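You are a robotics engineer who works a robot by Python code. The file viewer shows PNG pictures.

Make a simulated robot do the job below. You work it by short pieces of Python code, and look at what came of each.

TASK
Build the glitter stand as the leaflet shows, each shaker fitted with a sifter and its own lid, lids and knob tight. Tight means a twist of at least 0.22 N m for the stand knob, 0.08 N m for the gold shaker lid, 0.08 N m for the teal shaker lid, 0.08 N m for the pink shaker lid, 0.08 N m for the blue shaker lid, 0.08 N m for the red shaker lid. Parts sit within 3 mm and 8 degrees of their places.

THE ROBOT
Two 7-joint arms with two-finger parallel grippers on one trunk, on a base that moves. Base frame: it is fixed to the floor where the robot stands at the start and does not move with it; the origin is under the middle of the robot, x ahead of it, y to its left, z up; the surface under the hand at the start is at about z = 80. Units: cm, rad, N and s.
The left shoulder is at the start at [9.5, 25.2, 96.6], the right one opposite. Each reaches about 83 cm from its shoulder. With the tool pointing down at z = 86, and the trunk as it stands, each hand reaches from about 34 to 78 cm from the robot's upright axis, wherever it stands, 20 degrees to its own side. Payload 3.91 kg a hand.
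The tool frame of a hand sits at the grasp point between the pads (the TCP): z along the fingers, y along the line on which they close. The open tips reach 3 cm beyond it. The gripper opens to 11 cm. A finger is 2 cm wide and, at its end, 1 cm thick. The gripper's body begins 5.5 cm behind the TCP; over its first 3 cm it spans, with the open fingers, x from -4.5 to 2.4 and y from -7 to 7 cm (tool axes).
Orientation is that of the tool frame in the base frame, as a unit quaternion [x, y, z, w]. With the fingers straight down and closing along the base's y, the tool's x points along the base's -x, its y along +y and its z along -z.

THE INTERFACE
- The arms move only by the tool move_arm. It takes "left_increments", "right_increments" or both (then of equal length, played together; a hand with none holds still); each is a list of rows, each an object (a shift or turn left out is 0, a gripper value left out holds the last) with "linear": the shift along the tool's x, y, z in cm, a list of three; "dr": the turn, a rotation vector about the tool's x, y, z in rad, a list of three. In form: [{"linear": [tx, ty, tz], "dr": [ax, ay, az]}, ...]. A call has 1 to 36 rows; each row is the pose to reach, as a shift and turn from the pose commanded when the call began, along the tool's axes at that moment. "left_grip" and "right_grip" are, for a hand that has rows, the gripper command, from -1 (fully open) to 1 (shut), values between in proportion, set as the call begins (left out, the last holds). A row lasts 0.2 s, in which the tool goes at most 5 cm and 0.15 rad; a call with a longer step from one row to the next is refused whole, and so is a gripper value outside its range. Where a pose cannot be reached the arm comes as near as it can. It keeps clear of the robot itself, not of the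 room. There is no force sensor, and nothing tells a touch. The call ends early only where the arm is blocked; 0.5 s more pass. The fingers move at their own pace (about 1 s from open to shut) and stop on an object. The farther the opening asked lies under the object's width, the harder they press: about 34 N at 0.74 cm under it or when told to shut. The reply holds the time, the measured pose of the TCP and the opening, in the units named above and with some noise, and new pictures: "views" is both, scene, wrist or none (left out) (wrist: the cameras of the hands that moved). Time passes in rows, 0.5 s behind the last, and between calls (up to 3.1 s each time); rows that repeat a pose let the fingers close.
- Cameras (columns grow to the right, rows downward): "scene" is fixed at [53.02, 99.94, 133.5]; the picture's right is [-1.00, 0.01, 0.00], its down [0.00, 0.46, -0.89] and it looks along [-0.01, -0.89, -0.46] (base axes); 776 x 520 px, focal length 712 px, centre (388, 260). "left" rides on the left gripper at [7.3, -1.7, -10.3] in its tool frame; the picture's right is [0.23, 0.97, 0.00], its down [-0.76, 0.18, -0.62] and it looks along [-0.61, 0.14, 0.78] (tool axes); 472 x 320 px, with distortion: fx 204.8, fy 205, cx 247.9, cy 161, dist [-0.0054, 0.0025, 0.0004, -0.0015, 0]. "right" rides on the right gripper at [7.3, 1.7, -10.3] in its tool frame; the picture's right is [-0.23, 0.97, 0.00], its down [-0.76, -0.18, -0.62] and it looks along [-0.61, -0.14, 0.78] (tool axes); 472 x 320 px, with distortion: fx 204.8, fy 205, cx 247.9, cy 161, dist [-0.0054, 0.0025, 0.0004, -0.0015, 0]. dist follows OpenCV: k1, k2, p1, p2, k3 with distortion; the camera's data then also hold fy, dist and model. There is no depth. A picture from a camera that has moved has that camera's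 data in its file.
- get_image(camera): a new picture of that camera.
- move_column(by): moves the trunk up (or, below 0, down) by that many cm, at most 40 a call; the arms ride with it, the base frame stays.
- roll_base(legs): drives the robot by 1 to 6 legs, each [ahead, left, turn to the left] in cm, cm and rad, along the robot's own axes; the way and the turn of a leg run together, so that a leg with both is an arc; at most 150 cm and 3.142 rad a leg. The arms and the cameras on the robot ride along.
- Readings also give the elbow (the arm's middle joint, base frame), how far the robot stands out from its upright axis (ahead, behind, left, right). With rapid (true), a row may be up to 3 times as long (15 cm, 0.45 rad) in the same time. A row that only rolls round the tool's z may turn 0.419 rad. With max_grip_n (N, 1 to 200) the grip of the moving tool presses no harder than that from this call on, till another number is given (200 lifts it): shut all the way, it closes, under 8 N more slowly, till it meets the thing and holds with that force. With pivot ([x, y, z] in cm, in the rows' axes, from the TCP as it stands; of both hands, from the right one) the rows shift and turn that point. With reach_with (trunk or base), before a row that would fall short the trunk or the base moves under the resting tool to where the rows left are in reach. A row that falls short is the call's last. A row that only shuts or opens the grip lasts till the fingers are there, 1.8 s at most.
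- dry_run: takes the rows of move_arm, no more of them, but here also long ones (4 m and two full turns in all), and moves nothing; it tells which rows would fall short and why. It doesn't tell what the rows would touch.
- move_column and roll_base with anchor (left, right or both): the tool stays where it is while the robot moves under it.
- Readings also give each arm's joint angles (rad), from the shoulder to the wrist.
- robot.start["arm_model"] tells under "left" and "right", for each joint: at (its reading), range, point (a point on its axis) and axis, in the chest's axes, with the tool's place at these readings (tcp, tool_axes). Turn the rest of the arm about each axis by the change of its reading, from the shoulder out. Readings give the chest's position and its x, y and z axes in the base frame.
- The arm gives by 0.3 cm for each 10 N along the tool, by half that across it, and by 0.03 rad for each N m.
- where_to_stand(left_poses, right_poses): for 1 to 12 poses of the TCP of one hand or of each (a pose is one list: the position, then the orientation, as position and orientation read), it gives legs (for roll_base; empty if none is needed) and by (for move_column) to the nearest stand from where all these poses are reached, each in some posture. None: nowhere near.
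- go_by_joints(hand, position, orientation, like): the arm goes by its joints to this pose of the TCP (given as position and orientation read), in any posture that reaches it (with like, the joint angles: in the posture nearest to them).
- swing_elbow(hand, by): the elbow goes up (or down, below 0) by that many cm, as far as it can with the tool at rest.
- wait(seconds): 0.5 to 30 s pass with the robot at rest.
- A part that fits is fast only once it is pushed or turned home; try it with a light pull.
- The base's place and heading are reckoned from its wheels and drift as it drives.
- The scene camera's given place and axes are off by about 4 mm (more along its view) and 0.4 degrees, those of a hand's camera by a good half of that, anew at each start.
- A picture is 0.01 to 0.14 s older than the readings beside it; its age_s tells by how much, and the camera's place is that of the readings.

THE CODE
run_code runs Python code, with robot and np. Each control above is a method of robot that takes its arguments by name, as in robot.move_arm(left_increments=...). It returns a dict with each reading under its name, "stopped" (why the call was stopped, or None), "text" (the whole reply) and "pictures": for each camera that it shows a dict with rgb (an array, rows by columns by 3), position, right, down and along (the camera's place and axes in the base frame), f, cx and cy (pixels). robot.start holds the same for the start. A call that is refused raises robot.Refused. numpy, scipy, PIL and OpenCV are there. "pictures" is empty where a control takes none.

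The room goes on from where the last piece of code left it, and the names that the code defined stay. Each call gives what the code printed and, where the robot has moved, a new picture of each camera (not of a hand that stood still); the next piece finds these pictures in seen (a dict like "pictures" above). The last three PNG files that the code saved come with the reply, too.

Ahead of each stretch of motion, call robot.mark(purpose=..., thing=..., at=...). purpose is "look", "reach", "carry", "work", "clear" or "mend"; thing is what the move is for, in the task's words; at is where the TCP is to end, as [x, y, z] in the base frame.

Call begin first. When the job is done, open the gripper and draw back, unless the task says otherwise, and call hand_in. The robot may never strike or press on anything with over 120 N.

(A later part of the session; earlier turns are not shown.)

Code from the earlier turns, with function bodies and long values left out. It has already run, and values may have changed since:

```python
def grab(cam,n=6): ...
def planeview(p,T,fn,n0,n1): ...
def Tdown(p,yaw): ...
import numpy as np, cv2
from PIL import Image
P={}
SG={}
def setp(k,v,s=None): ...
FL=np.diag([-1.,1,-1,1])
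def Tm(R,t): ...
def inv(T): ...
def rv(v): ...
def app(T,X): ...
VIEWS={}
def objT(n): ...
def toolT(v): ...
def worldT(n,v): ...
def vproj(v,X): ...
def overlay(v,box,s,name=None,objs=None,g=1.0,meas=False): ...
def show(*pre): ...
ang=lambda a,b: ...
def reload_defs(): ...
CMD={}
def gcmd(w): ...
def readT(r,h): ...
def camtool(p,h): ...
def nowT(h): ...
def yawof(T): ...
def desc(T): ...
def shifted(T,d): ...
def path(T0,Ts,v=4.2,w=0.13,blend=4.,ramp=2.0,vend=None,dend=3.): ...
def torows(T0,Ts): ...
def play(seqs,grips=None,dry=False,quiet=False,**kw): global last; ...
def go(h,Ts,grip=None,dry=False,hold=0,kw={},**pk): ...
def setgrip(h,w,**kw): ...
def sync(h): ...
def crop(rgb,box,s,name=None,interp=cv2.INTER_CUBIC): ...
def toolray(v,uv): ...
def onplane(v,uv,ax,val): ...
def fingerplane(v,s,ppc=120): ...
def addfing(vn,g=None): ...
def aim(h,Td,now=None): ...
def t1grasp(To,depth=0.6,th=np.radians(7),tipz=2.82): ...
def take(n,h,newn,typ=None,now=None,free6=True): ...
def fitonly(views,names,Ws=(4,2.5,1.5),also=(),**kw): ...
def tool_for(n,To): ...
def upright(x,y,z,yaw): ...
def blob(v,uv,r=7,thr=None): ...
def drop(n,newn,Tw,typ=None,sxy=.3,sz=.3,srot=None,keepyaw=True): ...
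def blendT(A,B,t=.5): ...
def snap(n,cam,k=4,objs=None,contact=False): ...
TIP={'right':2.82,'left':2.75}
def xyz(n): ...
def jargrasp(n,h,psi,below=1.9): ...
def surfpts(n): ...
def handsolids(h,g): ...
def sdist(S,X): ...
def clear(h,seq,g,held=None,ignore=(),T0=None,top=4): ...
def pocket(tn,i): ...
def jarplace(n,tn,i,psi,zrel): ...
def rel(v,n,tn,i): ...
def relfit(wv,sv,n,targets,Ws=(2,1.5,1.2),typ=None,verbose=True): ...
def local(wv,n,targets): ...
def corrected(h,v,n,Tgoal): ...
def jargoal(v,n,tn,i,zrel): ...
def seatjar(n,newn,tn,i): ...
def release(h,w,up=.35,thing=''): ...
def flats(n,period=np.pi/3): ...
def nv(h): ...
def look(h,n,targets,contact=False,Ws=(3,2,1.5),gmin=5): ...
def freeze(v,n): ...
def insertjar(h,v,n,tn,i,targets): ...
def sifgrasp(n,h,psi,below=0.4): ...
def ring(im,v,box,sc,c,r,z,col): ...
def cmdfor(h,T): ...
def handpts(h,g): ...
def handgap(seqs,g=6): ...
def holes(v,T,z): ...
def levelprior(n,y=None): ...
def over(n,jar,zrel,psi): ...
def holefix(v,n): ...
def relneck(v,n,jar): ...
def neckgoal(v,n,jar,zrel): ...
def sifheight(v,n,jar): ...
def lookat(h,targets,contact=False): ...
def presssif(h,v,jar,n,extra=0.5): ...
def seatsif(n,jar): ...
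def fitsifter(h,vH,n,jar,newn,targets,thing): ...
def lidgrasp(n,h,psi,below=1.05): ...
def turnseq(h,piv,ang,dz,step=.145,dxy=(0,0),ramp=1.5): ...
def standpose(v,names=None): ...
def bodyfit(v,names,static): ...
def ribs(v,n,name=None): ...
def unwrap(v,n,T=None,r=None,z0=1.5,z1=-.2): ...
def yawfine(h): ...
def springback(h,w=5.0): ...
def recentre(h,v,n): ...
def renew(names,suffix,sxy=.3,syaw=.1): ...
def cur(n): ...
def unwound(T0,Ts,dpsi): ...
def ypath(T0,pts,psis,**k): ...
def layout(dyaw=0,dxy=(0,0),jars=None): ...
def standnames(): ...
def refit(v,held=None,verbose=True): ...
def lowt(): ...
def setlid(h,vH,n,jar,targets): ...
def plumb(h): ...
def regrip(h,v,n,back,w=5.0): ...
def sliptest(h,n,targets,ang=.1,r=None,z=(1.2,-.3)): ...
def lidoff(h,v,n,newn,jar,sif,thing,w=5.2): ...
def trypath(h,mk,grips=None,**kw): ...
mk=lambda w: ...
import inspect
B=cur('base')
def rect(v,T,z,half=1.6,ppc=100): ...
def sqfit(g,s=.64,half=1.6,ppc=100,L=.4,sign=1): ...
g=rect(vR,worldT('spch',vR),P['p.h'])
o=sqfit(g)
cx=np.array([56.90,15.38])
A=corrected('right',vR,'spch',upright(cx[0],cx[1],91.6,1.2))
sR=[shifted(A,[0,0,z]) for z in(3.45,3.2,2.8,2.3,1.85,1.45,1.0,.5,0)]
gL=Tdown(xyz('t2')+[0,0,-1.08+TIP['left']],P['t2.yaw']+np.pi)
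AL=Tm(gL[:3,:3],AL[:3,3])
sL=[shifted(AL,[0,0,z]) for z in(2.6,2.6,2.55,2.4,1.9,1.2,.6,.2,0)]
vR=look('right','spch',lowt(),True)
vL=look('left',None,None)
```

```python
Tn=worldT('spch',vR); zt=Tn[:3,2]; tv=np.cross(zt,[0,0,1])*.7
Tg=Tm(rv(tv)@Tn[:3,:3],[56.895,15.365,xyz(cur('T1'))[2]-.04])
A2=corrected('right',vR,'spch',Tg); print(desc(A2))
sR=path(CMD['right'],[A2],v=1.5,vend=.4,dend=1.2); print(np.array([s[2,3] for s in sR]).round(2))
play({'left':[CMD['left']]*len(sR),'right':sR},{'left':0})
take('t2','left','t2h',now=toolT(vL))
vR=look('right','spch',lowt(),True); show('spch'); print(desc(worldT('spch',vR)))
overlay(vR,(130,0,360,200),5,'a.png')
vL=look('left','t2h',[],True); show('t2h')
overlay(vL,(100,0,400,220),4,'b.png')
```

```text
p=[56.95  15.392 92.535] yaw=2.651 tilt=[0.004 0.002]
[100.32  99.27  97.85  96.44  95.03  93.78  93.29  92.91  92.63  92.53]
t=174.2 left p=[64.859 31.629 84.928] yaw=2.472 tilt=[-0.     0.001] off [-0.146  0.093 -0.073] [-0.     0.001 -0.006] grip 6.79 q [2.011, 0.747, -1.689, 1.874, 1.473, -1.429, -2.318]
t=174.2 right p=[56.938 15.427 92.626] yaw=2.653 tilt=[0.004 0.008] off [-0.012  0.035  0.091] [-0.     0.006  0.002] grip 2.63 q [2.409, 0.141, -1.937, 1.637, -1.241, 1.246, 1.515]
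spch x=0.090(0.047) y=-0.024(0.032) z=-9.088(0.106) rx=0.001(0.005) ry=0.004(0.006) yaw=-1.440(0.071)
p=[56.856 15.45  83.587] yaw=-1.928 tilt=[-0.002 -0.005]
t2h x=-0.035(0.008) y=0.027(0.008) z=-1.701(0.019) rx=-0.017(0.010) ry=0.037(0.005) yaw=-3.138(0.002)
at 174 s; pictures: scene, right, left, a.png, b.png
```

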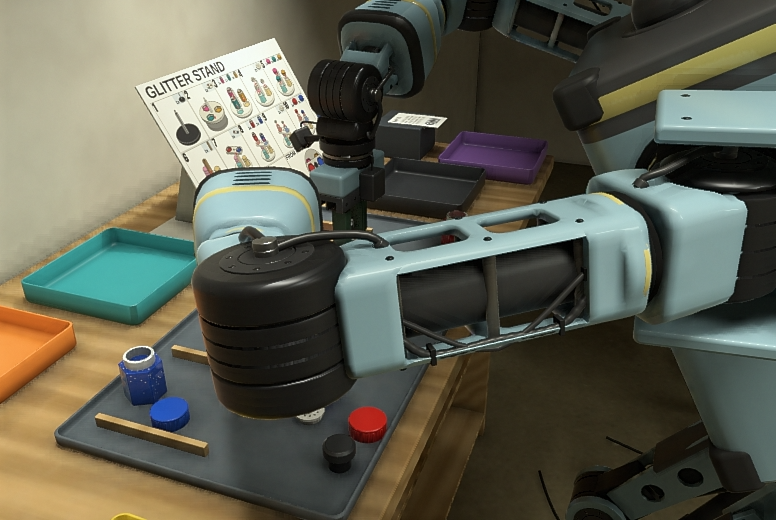

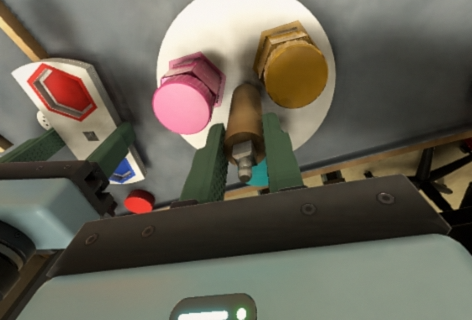

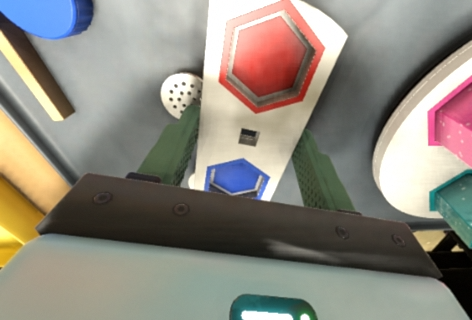

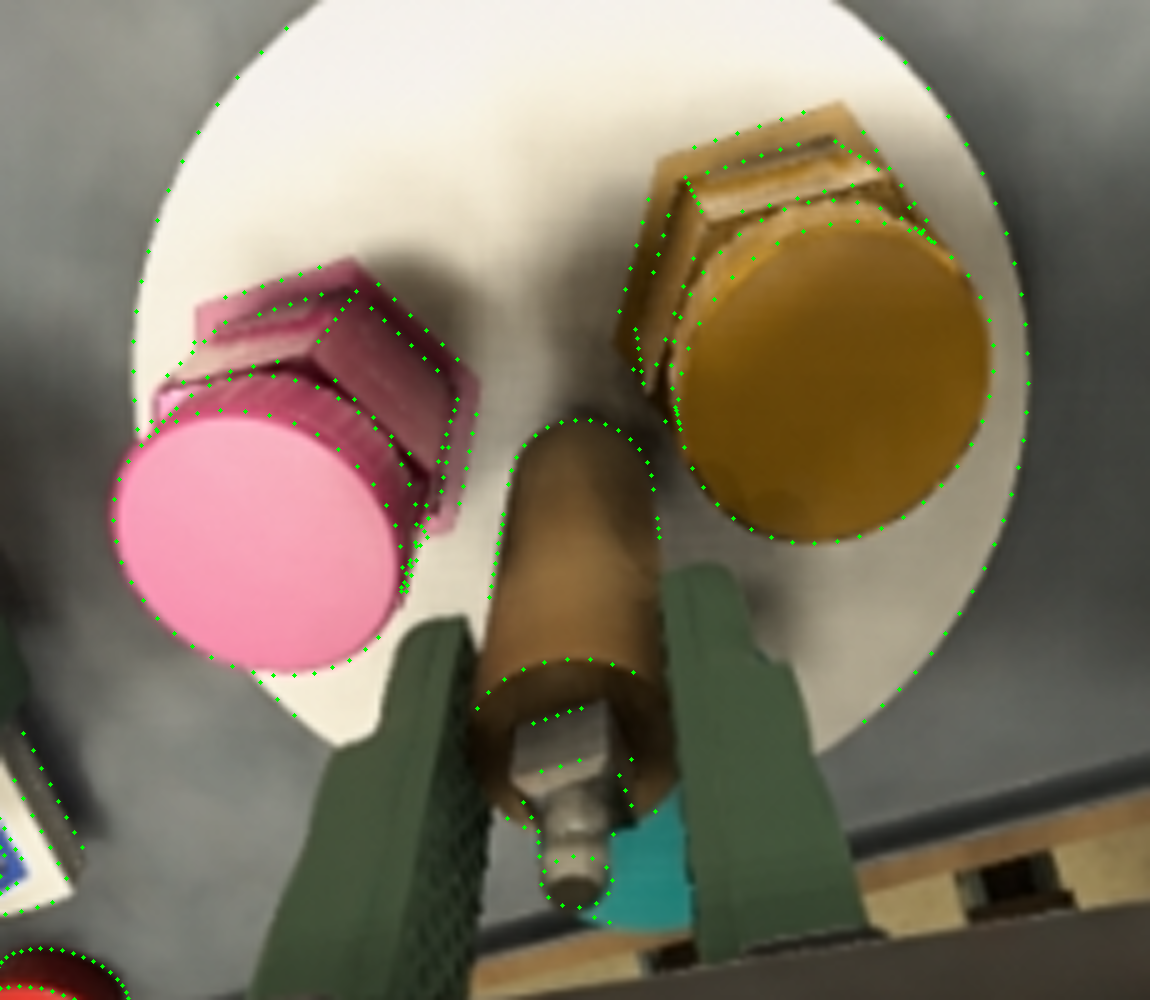

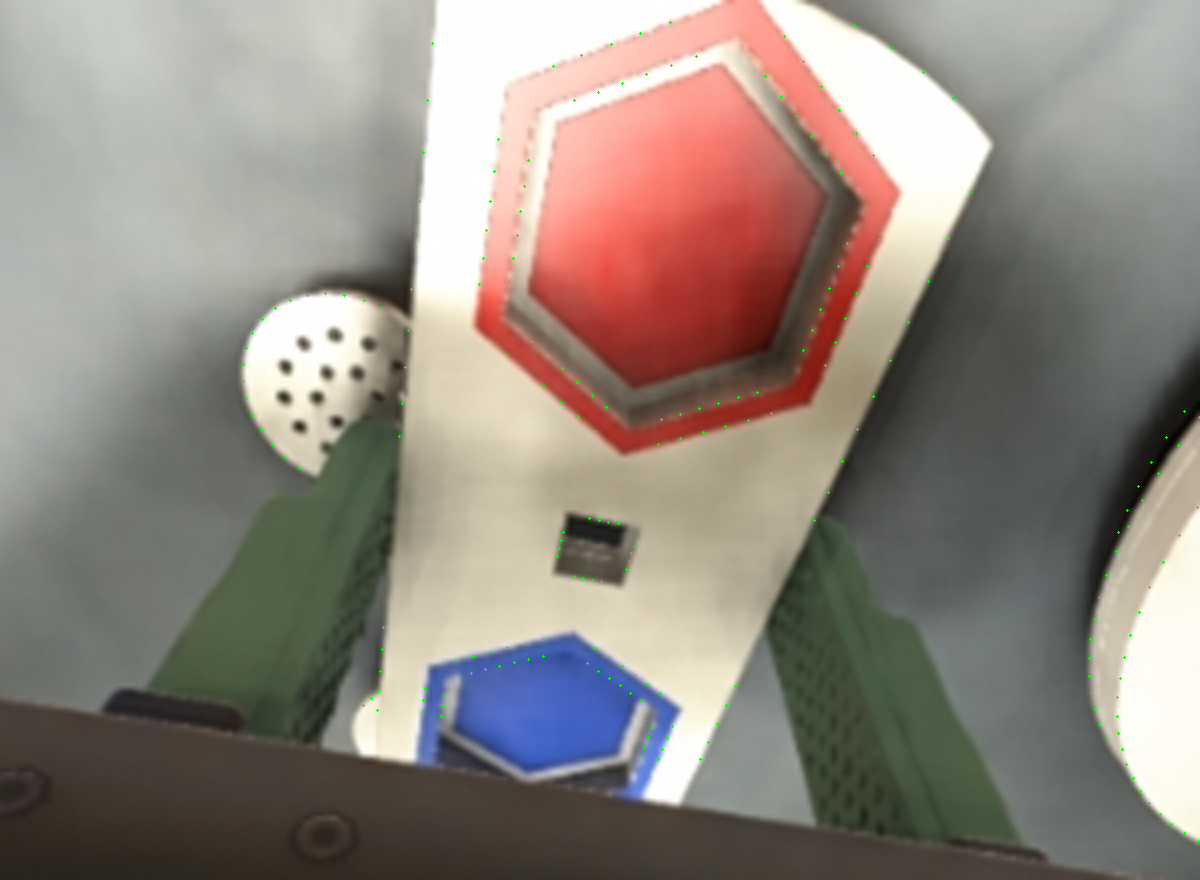

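```python
vR['img']=grab('right',12)['f32']; crop(np.clip(vR['img']*1.8,0,255).astype(np.uint8),(215,125,275,195),12,'a.png')
T1=cur('T1')
drop('spch','SPC',upright(56.9,15.38,xyz(T1)[2],1.2),sxy=.04,sz=.04)
# right: to the red shaker
gR=jargrasp('red','right',-3.19,below=2.6); psiR=yawof(gR); psiR-=2*np.pi*(psiR>0); gRc=cmdfor('right',gR)
C_=CMD['right']; y0=yawof(C_)-2*np.pi; q0=C_[:3,3]
sR=[C_,C_]+ypath(C_,[q0+[0,0,7.2],np.array([45,0.5,97.]),gRc[:3,3]+[0,0,6],gRc[:3,3]],[y0,y0,psiR-.1,psiR,psiR],blend=[2,5,2.5],v=3.8,vend=1.3,dend=4)
print(len(sR),clear('right',sR[2:],5.8,top=5))
# left: upper tier over the post
hovT=upright(56.9,15.38,xyz(B)[2]+P['b.hs']+.5+1.17,1.2); hovL=cmdfor('left',tool_for('t2h',hovT)); print(desc(hovL))
C_=CMD['left']; p0=C_[:3,3]; y0=yawof(C_)-2*np.pi; y1=yawof(hovL)
sL=path(C_,[shifted(C_,[0,0,5]),Tdown(p0+[-1.5,-3,11.5],y0+.8),Tdown(hovL[:3,3]+[2.4,4.8,1.2],y1-.35),shifted(hovL,[0,0,.8]),hovL],blend=[2.5,4,4,1],v=2.4,w=.135,vend=.8,dend=1.5)
print(len(sL),clear('left',sL,6.79,held='t2h',top=6))
print('gap',handgap({'left':sL,'right':sR}))
r=play({'left':sL,'right':sR},dry=True); print(r['text'] if isinstance(r,dict) else r)
for a,b in zip(sL,sR+[sR[-1]]*20): print(a[:3,3].round(1),round(yawof(a),2),b[:3,3].round(1),round(yawof(b),2))
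```

```text
18 [(0.76, 'red', 'tip', 12), (1.02, 'goldLP_b', 'tip', 0), (1.03, 'pinkLP_b', 'tip', 0), (1.45, 'SPC', 'tip', 0), (1.51, 'goldP_b', 'tip', 0)]
p=[56.958 15.427 98.094] yaw=-1.945 tilt=[-0.041 -0.003]
20 [(0.21, 'sif5', 'held', 0), (0.27, 'bat2', 'held', 0), (0.43, 'base_b', 'held', 12), (0.51, 'sif4', 'tip', 0), (2.21, 'SPC', 'held', 11), (3.65, 'redL', 'held', 0)]
gap 5.1
every row is in reach
[65.  31.5 85.6] 2.48 [56.9 15.4 92.5] 2.65
[65.  31.5 87.3] 2.48 [56.9 15.4 92.5] 2.65
[64.9 31.4 89.5] 2.52 [56.9 15.4 93.4] 2.65
[64.7 30.9 91.3] 2.65 [56.9 15.4 96.1] 2.65
[64.4 30.4 92.4] 2.78 [56.5 14.8 99.3] 2.66
[64.2 29.9 93.5] 2.91 [54.3 12.1 99.1] 2.73
[63.9 29.4 94.5] 3.03 [52.1  9.3 98.6] 2.79
[63.6 28.6 95.4] -3.12 [49.9  6.6 98.1] 2.85
[63.1 27.8 96.2] -2.99 [47.7  3.9 97.6] 2.91
[62.6 26.7 96.9] -2.87 [45.6  1.2 96.7] 2.97
[61.9 25.4 97.5] -2.74 [43.6 -1.3 95.2] 3.02
[61.2 23.9 98. ] -2.61 [41.8 -3.6 93.1] 3.06
[60.5 22.4 98.5] -2.48 [40.7 -4.9 90.8] 3.09
[59.7 20.9 98.9] -2.36 [40.5 -5.1 89.2] 3.09
[58.9 19.3 99.1] -2.23 [40.5 -5.1 88. ] 3.09
[58.  17.6 99.1] -2.1 [40.5 -5.1 86.8] 3.09
[57.4 16.2 99. ] -2.01 [40.5 -5.1 85.9] 3.09
[57.  15.6 98.8] -1.96 [40.5 -5.1 85.6] 3.09
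[57.  15.4 98.3] -1.95 [40.5 -5.1 85.6] 3.09
[57.  15.4 98.1] -1.95 [40.5 -5.1 85.6] 3.09
at 174 s; pictures: scene, a.png
```

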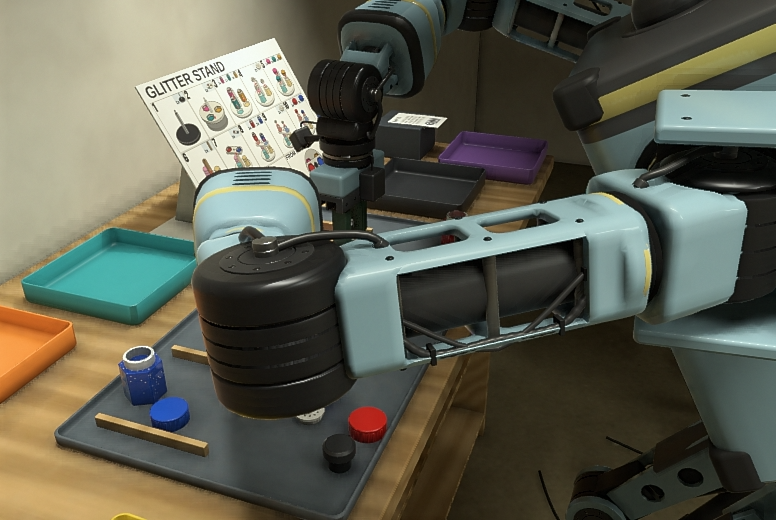

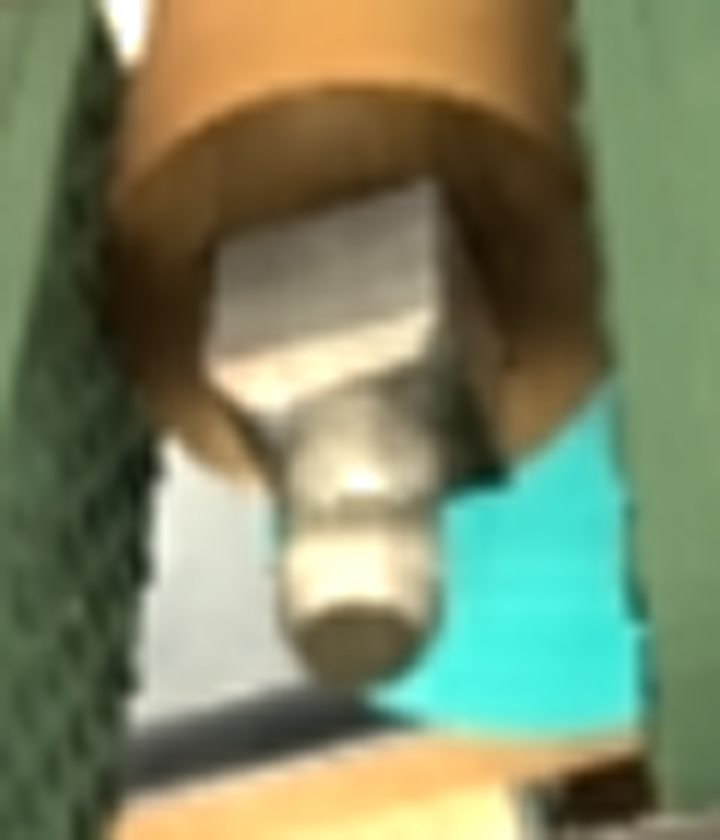

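```python
sL=path(C_,[shifted(C_,[0,0,5]),Tdown(p0+[-1.5,-3,13.3],y0+.8),Tdown(hovL[:3,3]+[2.4,4.8,1.6],y1-.35),shifted(hovL,[0,0,.9]),hovL],blend=[2.5,4,4,1],v=2.4,w=.135,vend=.8,dend=1.5)
print(len(sL),clear('left',sL[:-2],6.79,held='t2h',top=4),handgap({'left':sL,'right':sR}))
robot.mark(purpose='carry',thing='upper tier',at=(hovL[:3,3]-[0,0,3]).round(1).tolist())
play({'left':sL,'right':sR},{'right':5.8})
vL=look('left','t2h',lowt()); show('t2h'); print(desc(worldT('t2h',vL)))
overlay(vL,(120,0,380,220),5,'a.png')
vR=look('right',None,None); fitonly([vR['n']],['red'],Ws=(2.5,1.5,1.2),gmin=5); print(desc(inv(toolT(vR)@FL)@objT('red')))
overlay(vR,(130,30,360,210),4,'b.png')
sv=snap(nv('scene'),'scene'); overlay(sv,(270,150,440,350),5,'c.png')
```

```text
20 [(0.21, 'sif5', 'held', 0), (0.27, 'bat2', 'held', 0), (0.51, 'sif4', 'tip', 0), (1.18, 'base_b', 'held', 12)] 5.2
t=178.7 left p=[56.852 15.425 98.143] yaw=-1.950 tilt=[-0.038 -0.004] off [-0.106 -0.002  0.049] [ 0.003 -0.002 -0.005] grip 6.79 q [2.274, 0.293, -1.62, 1.726, 1.744, -1.513, -0.166]
t=178.7 right p=[40.555 -5.234 85.577] yaw=3.094 tilt=[-0.001 -0.002] off [ 0.022 -0.105  0.009] [-0.001 -0.002  0.003] grip 5.84 q [2.365, 0.939, -2.131, 2.274, -1.655, 1.215, 1.0]
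t2h x=-0.039(0.008) y=0.033(0.008) z=-1.710(0.020) rx=-0.015(0.010) ry=0.035(0.005) yaw=-3.140(0.002)
p=[56.851 15.364 96.452] yaw=-1.948 tilt=[-0.001  0.003]
p=[ 0.01  -0.087 -4.761] yaw=0.520 tilt=[0.001 0.002]
at 179 s; pictures: scene, right, left, a.png, b.png, c.png
```

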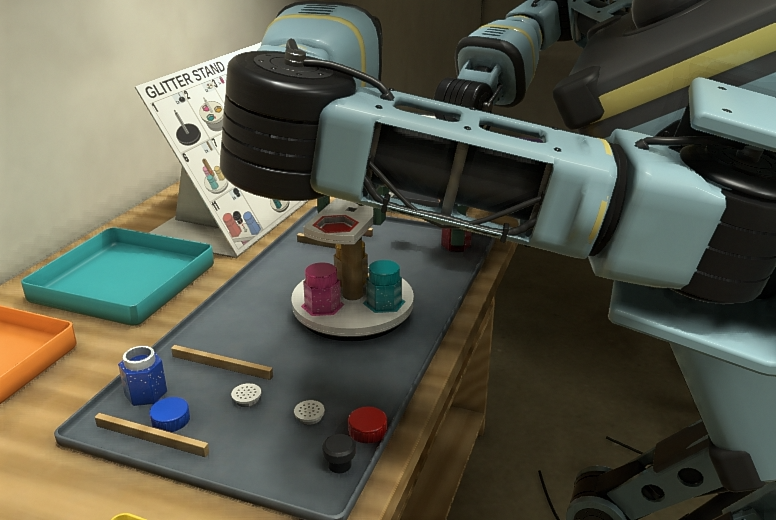

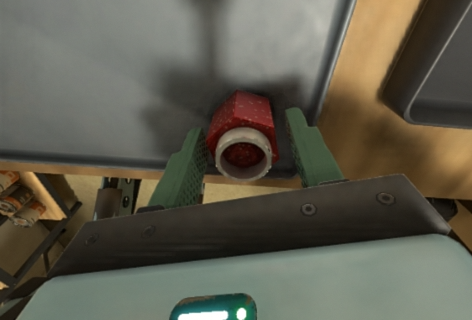

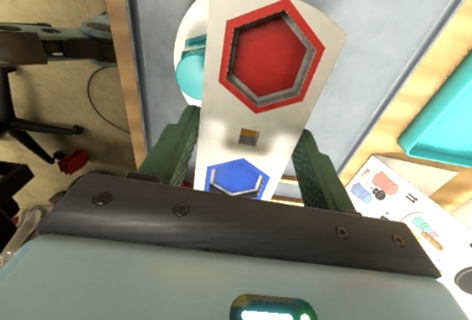

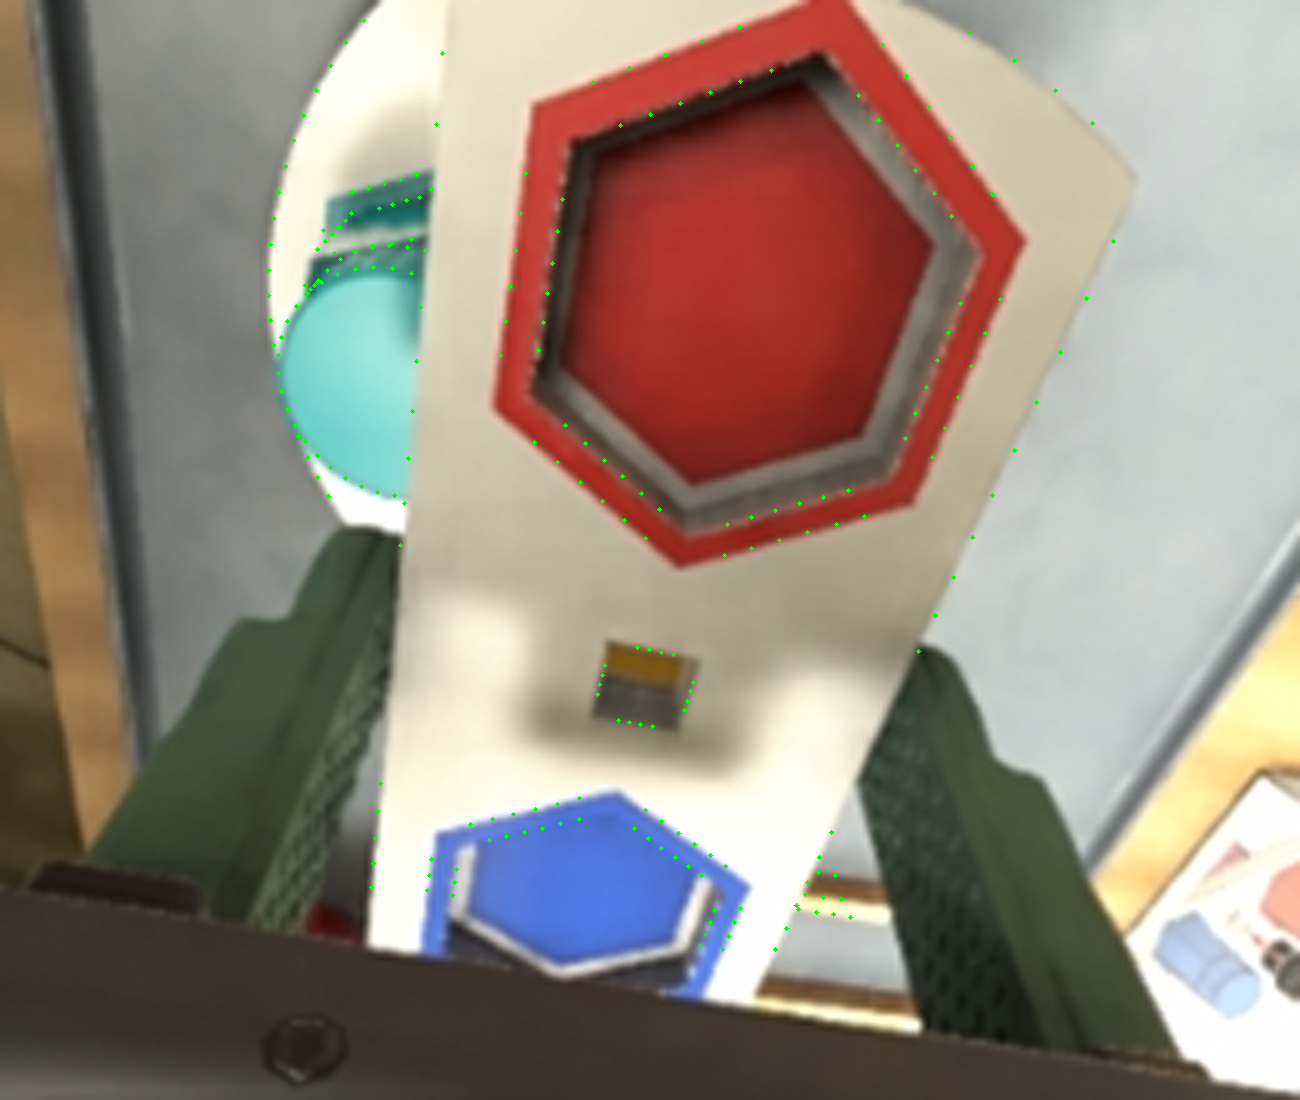

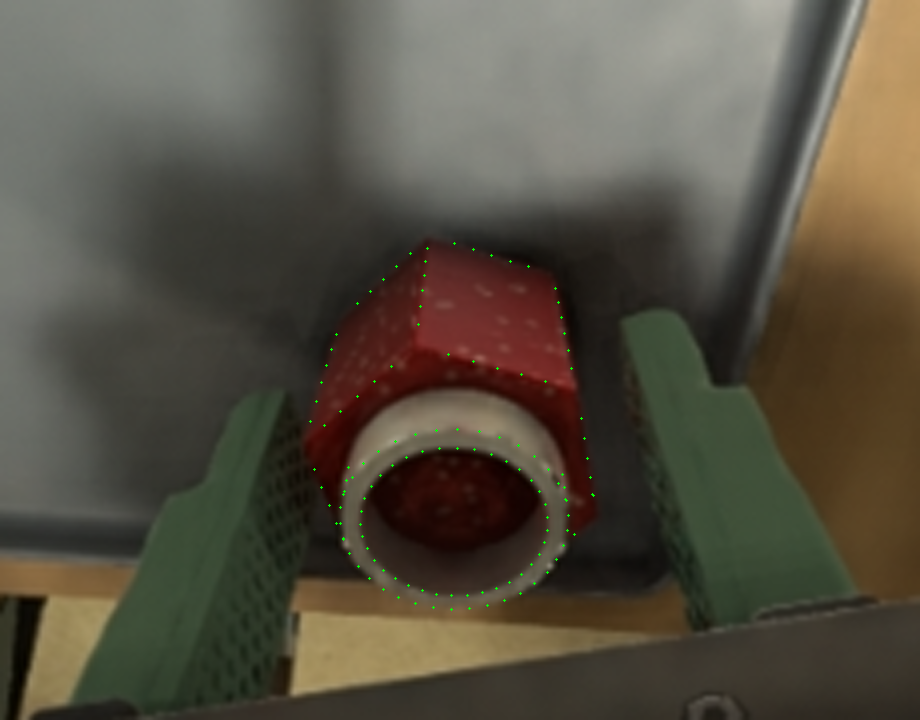

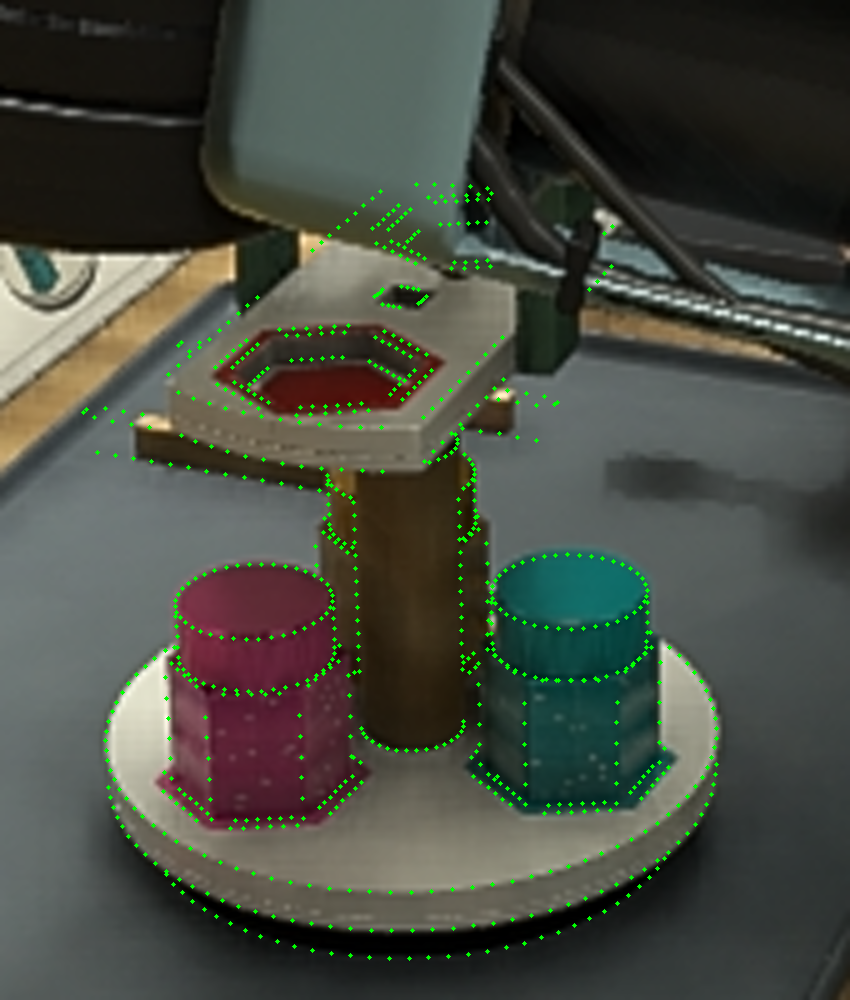

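```python
T=relfit(vL['n'],sv['n'],'t2h',lowt()+[cur('tealLP'),cur('pinkLP')]); print(desc(T))
print([k for k in VIEWS][:12]); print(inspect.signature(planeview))
s0=VIEWS[[k for k in VIEWS if VIEWS[k]['cam']=='scene'][0]]
im=s0['img'] if 'img' in s0 else s0['p']['rgb']
crop(np.clip(im*1.15,0,255).astype(np.uint8),(215,120,345,255),8,'a.png',cv2.INTER_LANCZOS4)
```

```text
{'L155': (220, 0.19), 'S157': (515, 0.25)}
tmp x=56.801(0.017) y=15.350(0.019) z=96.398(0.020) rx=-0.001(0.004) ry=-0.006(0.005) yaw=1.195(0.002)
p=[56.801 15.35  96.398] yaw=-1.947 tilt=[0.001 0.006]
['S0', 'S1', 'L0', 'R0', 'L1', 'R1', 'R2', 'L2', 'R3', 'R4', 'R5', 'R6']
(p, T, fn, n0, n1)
at 179 s; pictures: a.png
```

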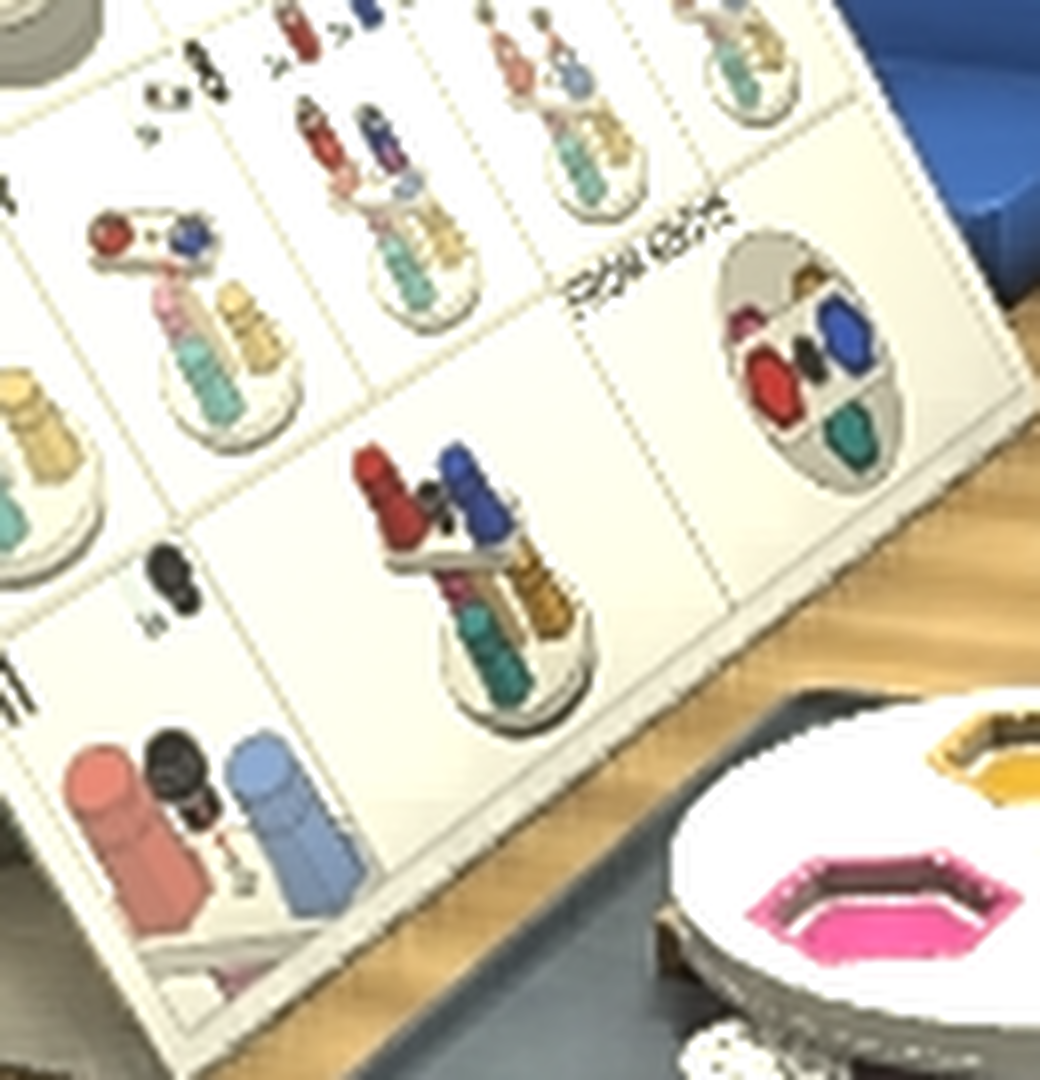

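```python
Tn=worldT('t2h',vL); Tn=Tm(Tn[:3,:3],[56.825,15.357,96.42])
seatz=xyz(T1)[2]+P['p.h']+1.17
Tg=Tm(rv([0,0,1.2-1.194])@Tn[:3,:3],[56.9,15.38,seatz-.04])
A=Tg@inv(Tn)@CMD['left']; print(desc(A),seatz)
sL=[shifted(A,[0,0,z]) for z in(2.9,2.6,2.2,1.8,1.45,1.15,.85,.5,.2,0)]
CR=shifted(CMD['right'],(CMD['right']@FL)[:3,:3]@np.array([0,-.085,0]))
play({'left':sL,'right':[CR]*len(sL)},{'right':0})
take('red','right','redh',now=toolT(vR)); setp('redh.y',0,.1); flats('redh')
vL=look('left','t2h',lowt(),True); show('t2h'); print(desc(worldT('t2h',vL)))
overlay(vL,(120,0,380,220),5,'a.png')
vR=look('right','redh',[],True); show('redh')
overlay(vR,(130,30,360,210),4,'b.png')
sv=snap(nv('scene'),'scene'); overlay(sv,(270,150,440,350),5,'c.png')
```

```text
p=[57.032 15.45  95.033] yaw=-1.939 tilt=[-0.041 -0.003] 93.39834833568275
t=181.1 left p=[56.857 15.432 95.198] yaw=-1.941 tilt=[-0.041 -0.006] off [-0.175 -0.019  0.165] [-0.    -0.003 -0.001] grip 6.79 q [2.225, 0.297, -1.646, 1.737, 1.691, -1.478, -0.152]
t=181.1 right p=[40.456 -5.072 85.526] yaw=3.090 tilt=[-0.001 -0.002] off [-0.081 -0.028 -0.042] [-0.001 -0.002 -0.001] grip 4.1 q [2.361, 0.937, -2.129, 2.274, -1.656, 1.213, 1.004]
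t2h x=-0.038(0.008) y=0.034(0.008) z=-1.702(0.021) rx=-0.015(0.010) ry=0.038(0.005) yaw=-3.140(0.002)
p=[56.86  15.397 93.504] yaw=-1.938 tilt=[0.    0.006]
redh x=0.037(0.032) y=-0.019(0.016) z=-4.727(0.037) rx=0.001(0.003) ry=0.001(0.005) yaw=-2.619(0.004)
at 181 s; pictures: scene, right, left, a.png, b.png, c.png
```

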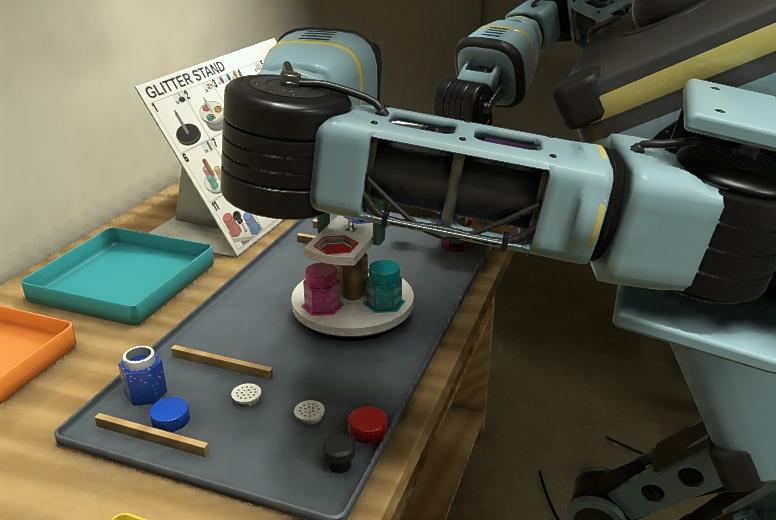

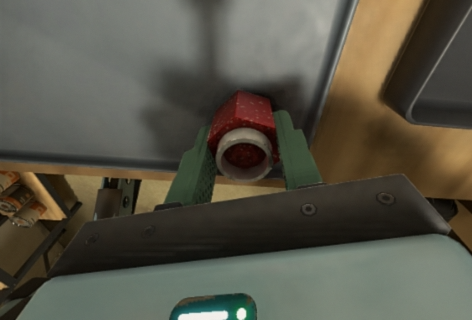

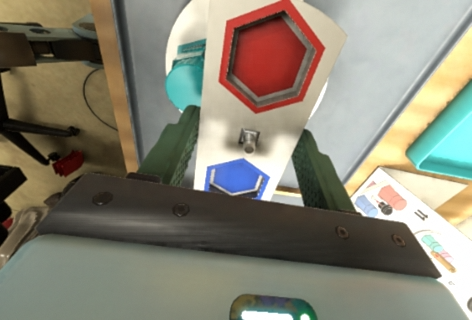

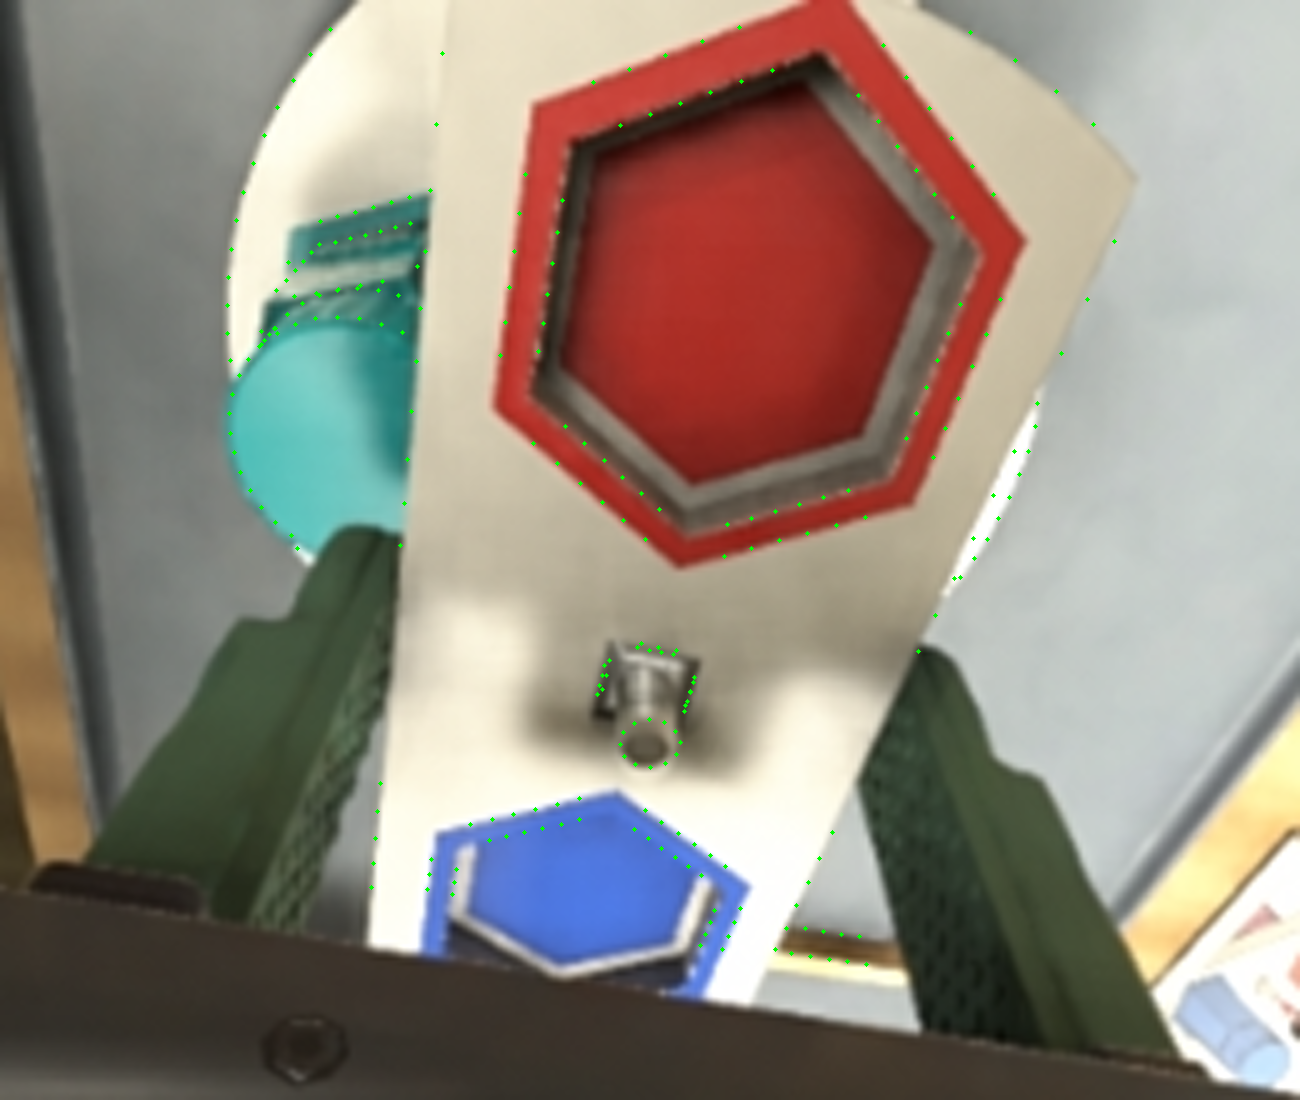

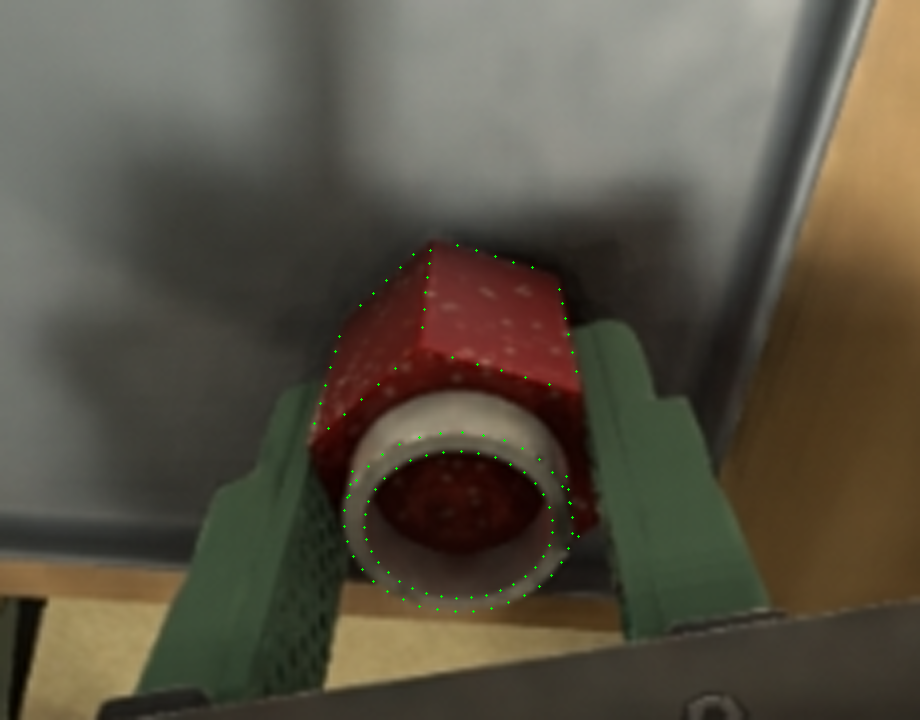

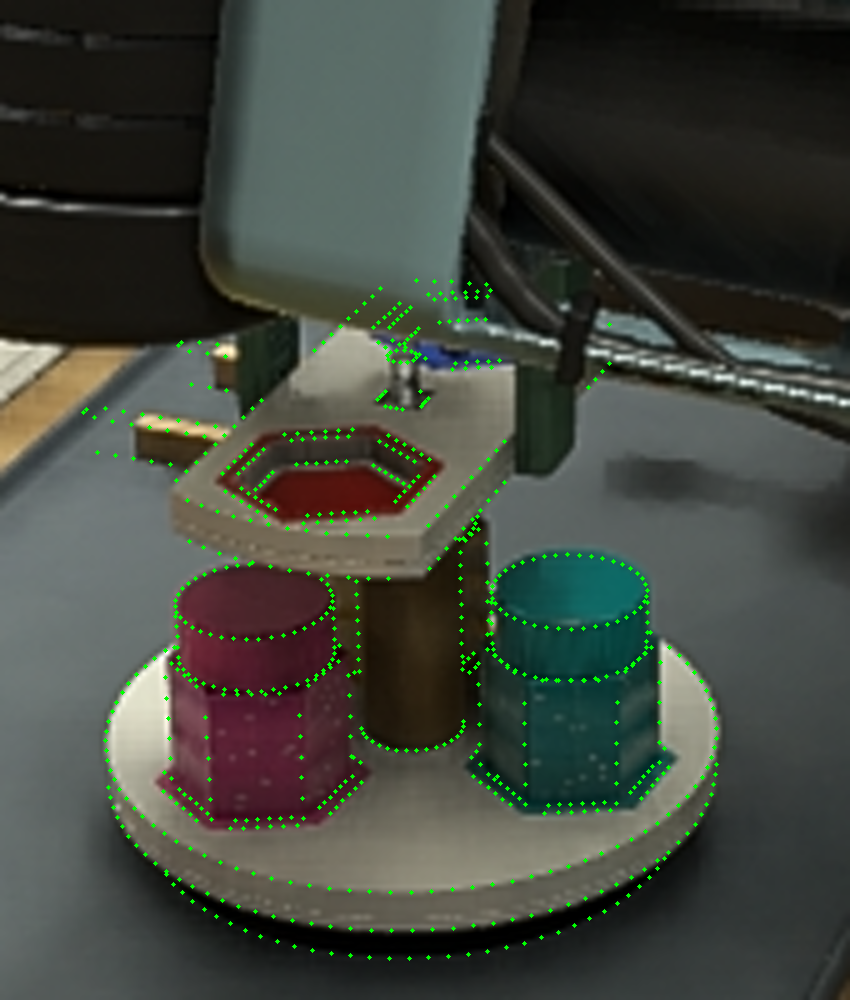

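```python
Tw=worldT('t2h',vL); drop('t2h','T2',upright(56.89,15.385,93.47,1.203),sxy=.06,sz=.08,srot=.01); SG['T2.yaw']=.03
gL=jargrasp('blue','left',-1.94,below=2.6); gLc=cmdfor('left',gL); C_=CMD['left']
sL=[C_]+path(C_,[shifted(C_,[0,0,4.2]),shifted(gLc,[-2,-1.5,8.5]),shifted(gLc,[0,0,4.5]),gLc],blend=[1.5,4,2],v=3.6,vend=1.3,dend=4)
print(len(sL),clear('left',sL[1:],8.2,top=5))
hovR=cmdfor('right',jarplace('redh','T2',0,-2.99,0.45)); print(desc(hovR)); C_=CMD['right']; q0=C_[:3,3]
sR=path(C_,[shifted(C_,[0,0,5]),Tdown([48,6.5,100.3],3.2),shifted(hovR,[-.8,-.9,2.6]),shifted(hovR,[0,0,1]),hovR],blend=[4,6,2,1],v=2.7,ramp=3,vend=.8,dend=2)
print(len(sR),clear('right',sR[:-1],4.1,held='redh',top=5))
print('gap',handgap({'left':sL,'right':sR}))
r=play({'left':sL,'right':sR},dry=True); print(r['text'] if isinstance(r,dict) else r)
for a,b in zip(sL+[sL[-1]]*20,sR): print(a[:3,3].round(1),round(yawof(a),2),b[:3,3].round(1),round(yawof(b),2))
```

```text
17 [(0.3, 'blueL', 'tip', 15), (0.51, 'T2', 'tip', 0), (1.9, 'blue', 'tip', 12), (2.55, 'SPC', 'tip', 0), (2.69, 'base_b', 'tip', 2)]
p=[58.695 19.885 98.647] yaw=-2.985 tilt=[0.001 0.001]
20 [(0.58, 'T2', 'held', 18), (1.23, 'base_b', 'held', 15), (1.82, 'SPC', 'held', 18), (5.09, 'pinkLP_b', 'held', 18), (5.1, 'goldLP_b', 'held', 18)]
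gap 10.9
every row is in reach
[57.  15.5 95. ] -1.94 [40.5 -5.  86. ] 3.09
[57.  15.5 95.9] -1.94 [40.5 -5.  87.4] 3.09
[57.1 15.5 98.5] -1.94 [40.7 -4.8 89.6] 3.09
[59.7 17.5 98.6] -1.94 [41.5 -3.5 91.7] 3.11
[62.4 19.5 97.9] -1.94 [42.7 -1.7 93.4] 3.12
[65.2 21.6 97.3] -1.94 [43.9  0.1 94.9] 3.14
[67.9 23.6 96.6] -1.94 [45.1  1.9 96.5] -3.13
[70.6 25.7 96. ] -1.94 [46.3  3.8 97.9] -3.11
[73.3 27.7 95.3] -1.94 [47.7  5.8 99.1] -3.09
[76.1 29.8 94.6] -1.95 [ 49.1   7.8 100. ] -3.07
[78.6 31.7 93.4] -1.95 [ 50.7   9.9 100.5] -3.06
[80.2 32.9 91. ] -1.95 [ 52.4  12.  100.7] -3.04
[80.6 33.2 89.3] -1.95 [ 54.1  14.1 100.9] -3.02
[80.7 33.3 88. ] -1.95 [ 55.7  16.2 101. ] -3.01
[80.7 33.3 86.8] -1.95 [ 57.4  18.3 101.1] -2.99
[80.7 33.3 85.8] -1.95 [ 58.3  19.4 100.5] -2.98
[80.7 33.3 85.5] -1.95 [58.6 19.7 99.8] -2.98
[80.7 33.3 85.5] -1.95 [58.7 19.9 99.2] -2.98
[80.7 33.3 85.5] -1.95 [58.7 19.9 98.8] -2.98
[80.7 33.3 85.5] -1.95 [58.7 19.9 98.6] -2.98
at 181 s; pictures: scene
```

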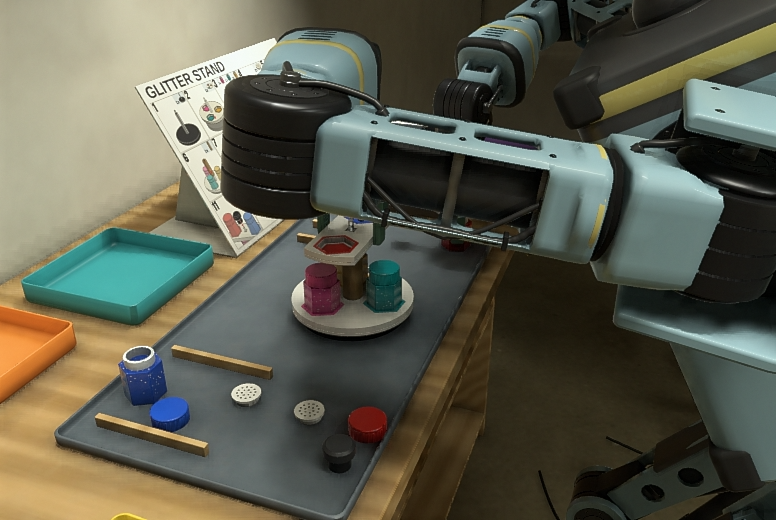

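```python
gL=jargrasp('blue','left',-1.94,below=2.5); gLc=cmdfor('left',gL); C_=CMD['left']
sL=[C_,shifted(C_,[0,0,.1])]+path(shifted(C_,[0,0,.1]),[shifted(C_,[0,0,4.2]),shifted(gLc,[-2,-1.5,8.5]),shifted(gLc,[0,0,4.5]),gLc],blend=[1.5,4,2],v=3.6,vend=1.3,dend=4)
robot.mark(purpose='carry',thing='red shaker',at=(hovR[:3,3]-[0,0,1.15]).round(1).tolist())
play({'left':sL,'right':sR},{'left':8.0})
sv=snap(nv('scene'),'scene')
vR=look('right','redh',['T2']+lowt()); show('redh'); rel(vR,'redh','T2',0)
overlay(vR,(130,0,360,210),5,'a.png')
vL=look('left',None,None); fitonly([vL['n']],['blue'],Ws=(2.5,1.5,1.2),gmin=5); print(desc(inv(toolT(vL)@FL)@objT('blue')))
overlay(vL,(120,0,380,220),4,'b.png')
overlay(sv,(270,150,440,350),5,'c.png')
```

```text
t=185.5 left p=[80.65  33.259 85.558] yaw=-1.950 tilt=[ 0.    -0.002] off [-0.064 -0.031 -0.06 ] [ 0.    -0.002 -0.003] grip 7.97 q [2.026, 0.588, -1.695, 1.194, 1.588, -1.412, -0.99]
t=185.5 right p=[58.749 19.807 98.653] yaw=-2.983 tilt=[ 0.004 -0.003] off [ 0.054 -0.078  0.007] [ 0.003 -0.004  0.001] grip 4.1 q [2.426, 0.028, -1.805, 1.478, -1.196, 1.391, 0.864]
redh x=-0.002(0.029) y=-0.032(0.015) z=-4.708(0.033) rx=-0.000(0.003) ry=0.005(0.005) yaw=-2.617(0.004)
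bottom - pocket [ 0.199 -0.021  0.433] yaw 0.003 tilt [ 0.005 -0.008]
p=[-0.01   0.025 -4.767] yaw=-0.533 tilt=[0.002 0.001]
at 186 s; pictures: scene, right, left, a.png, b.png, c.png
```

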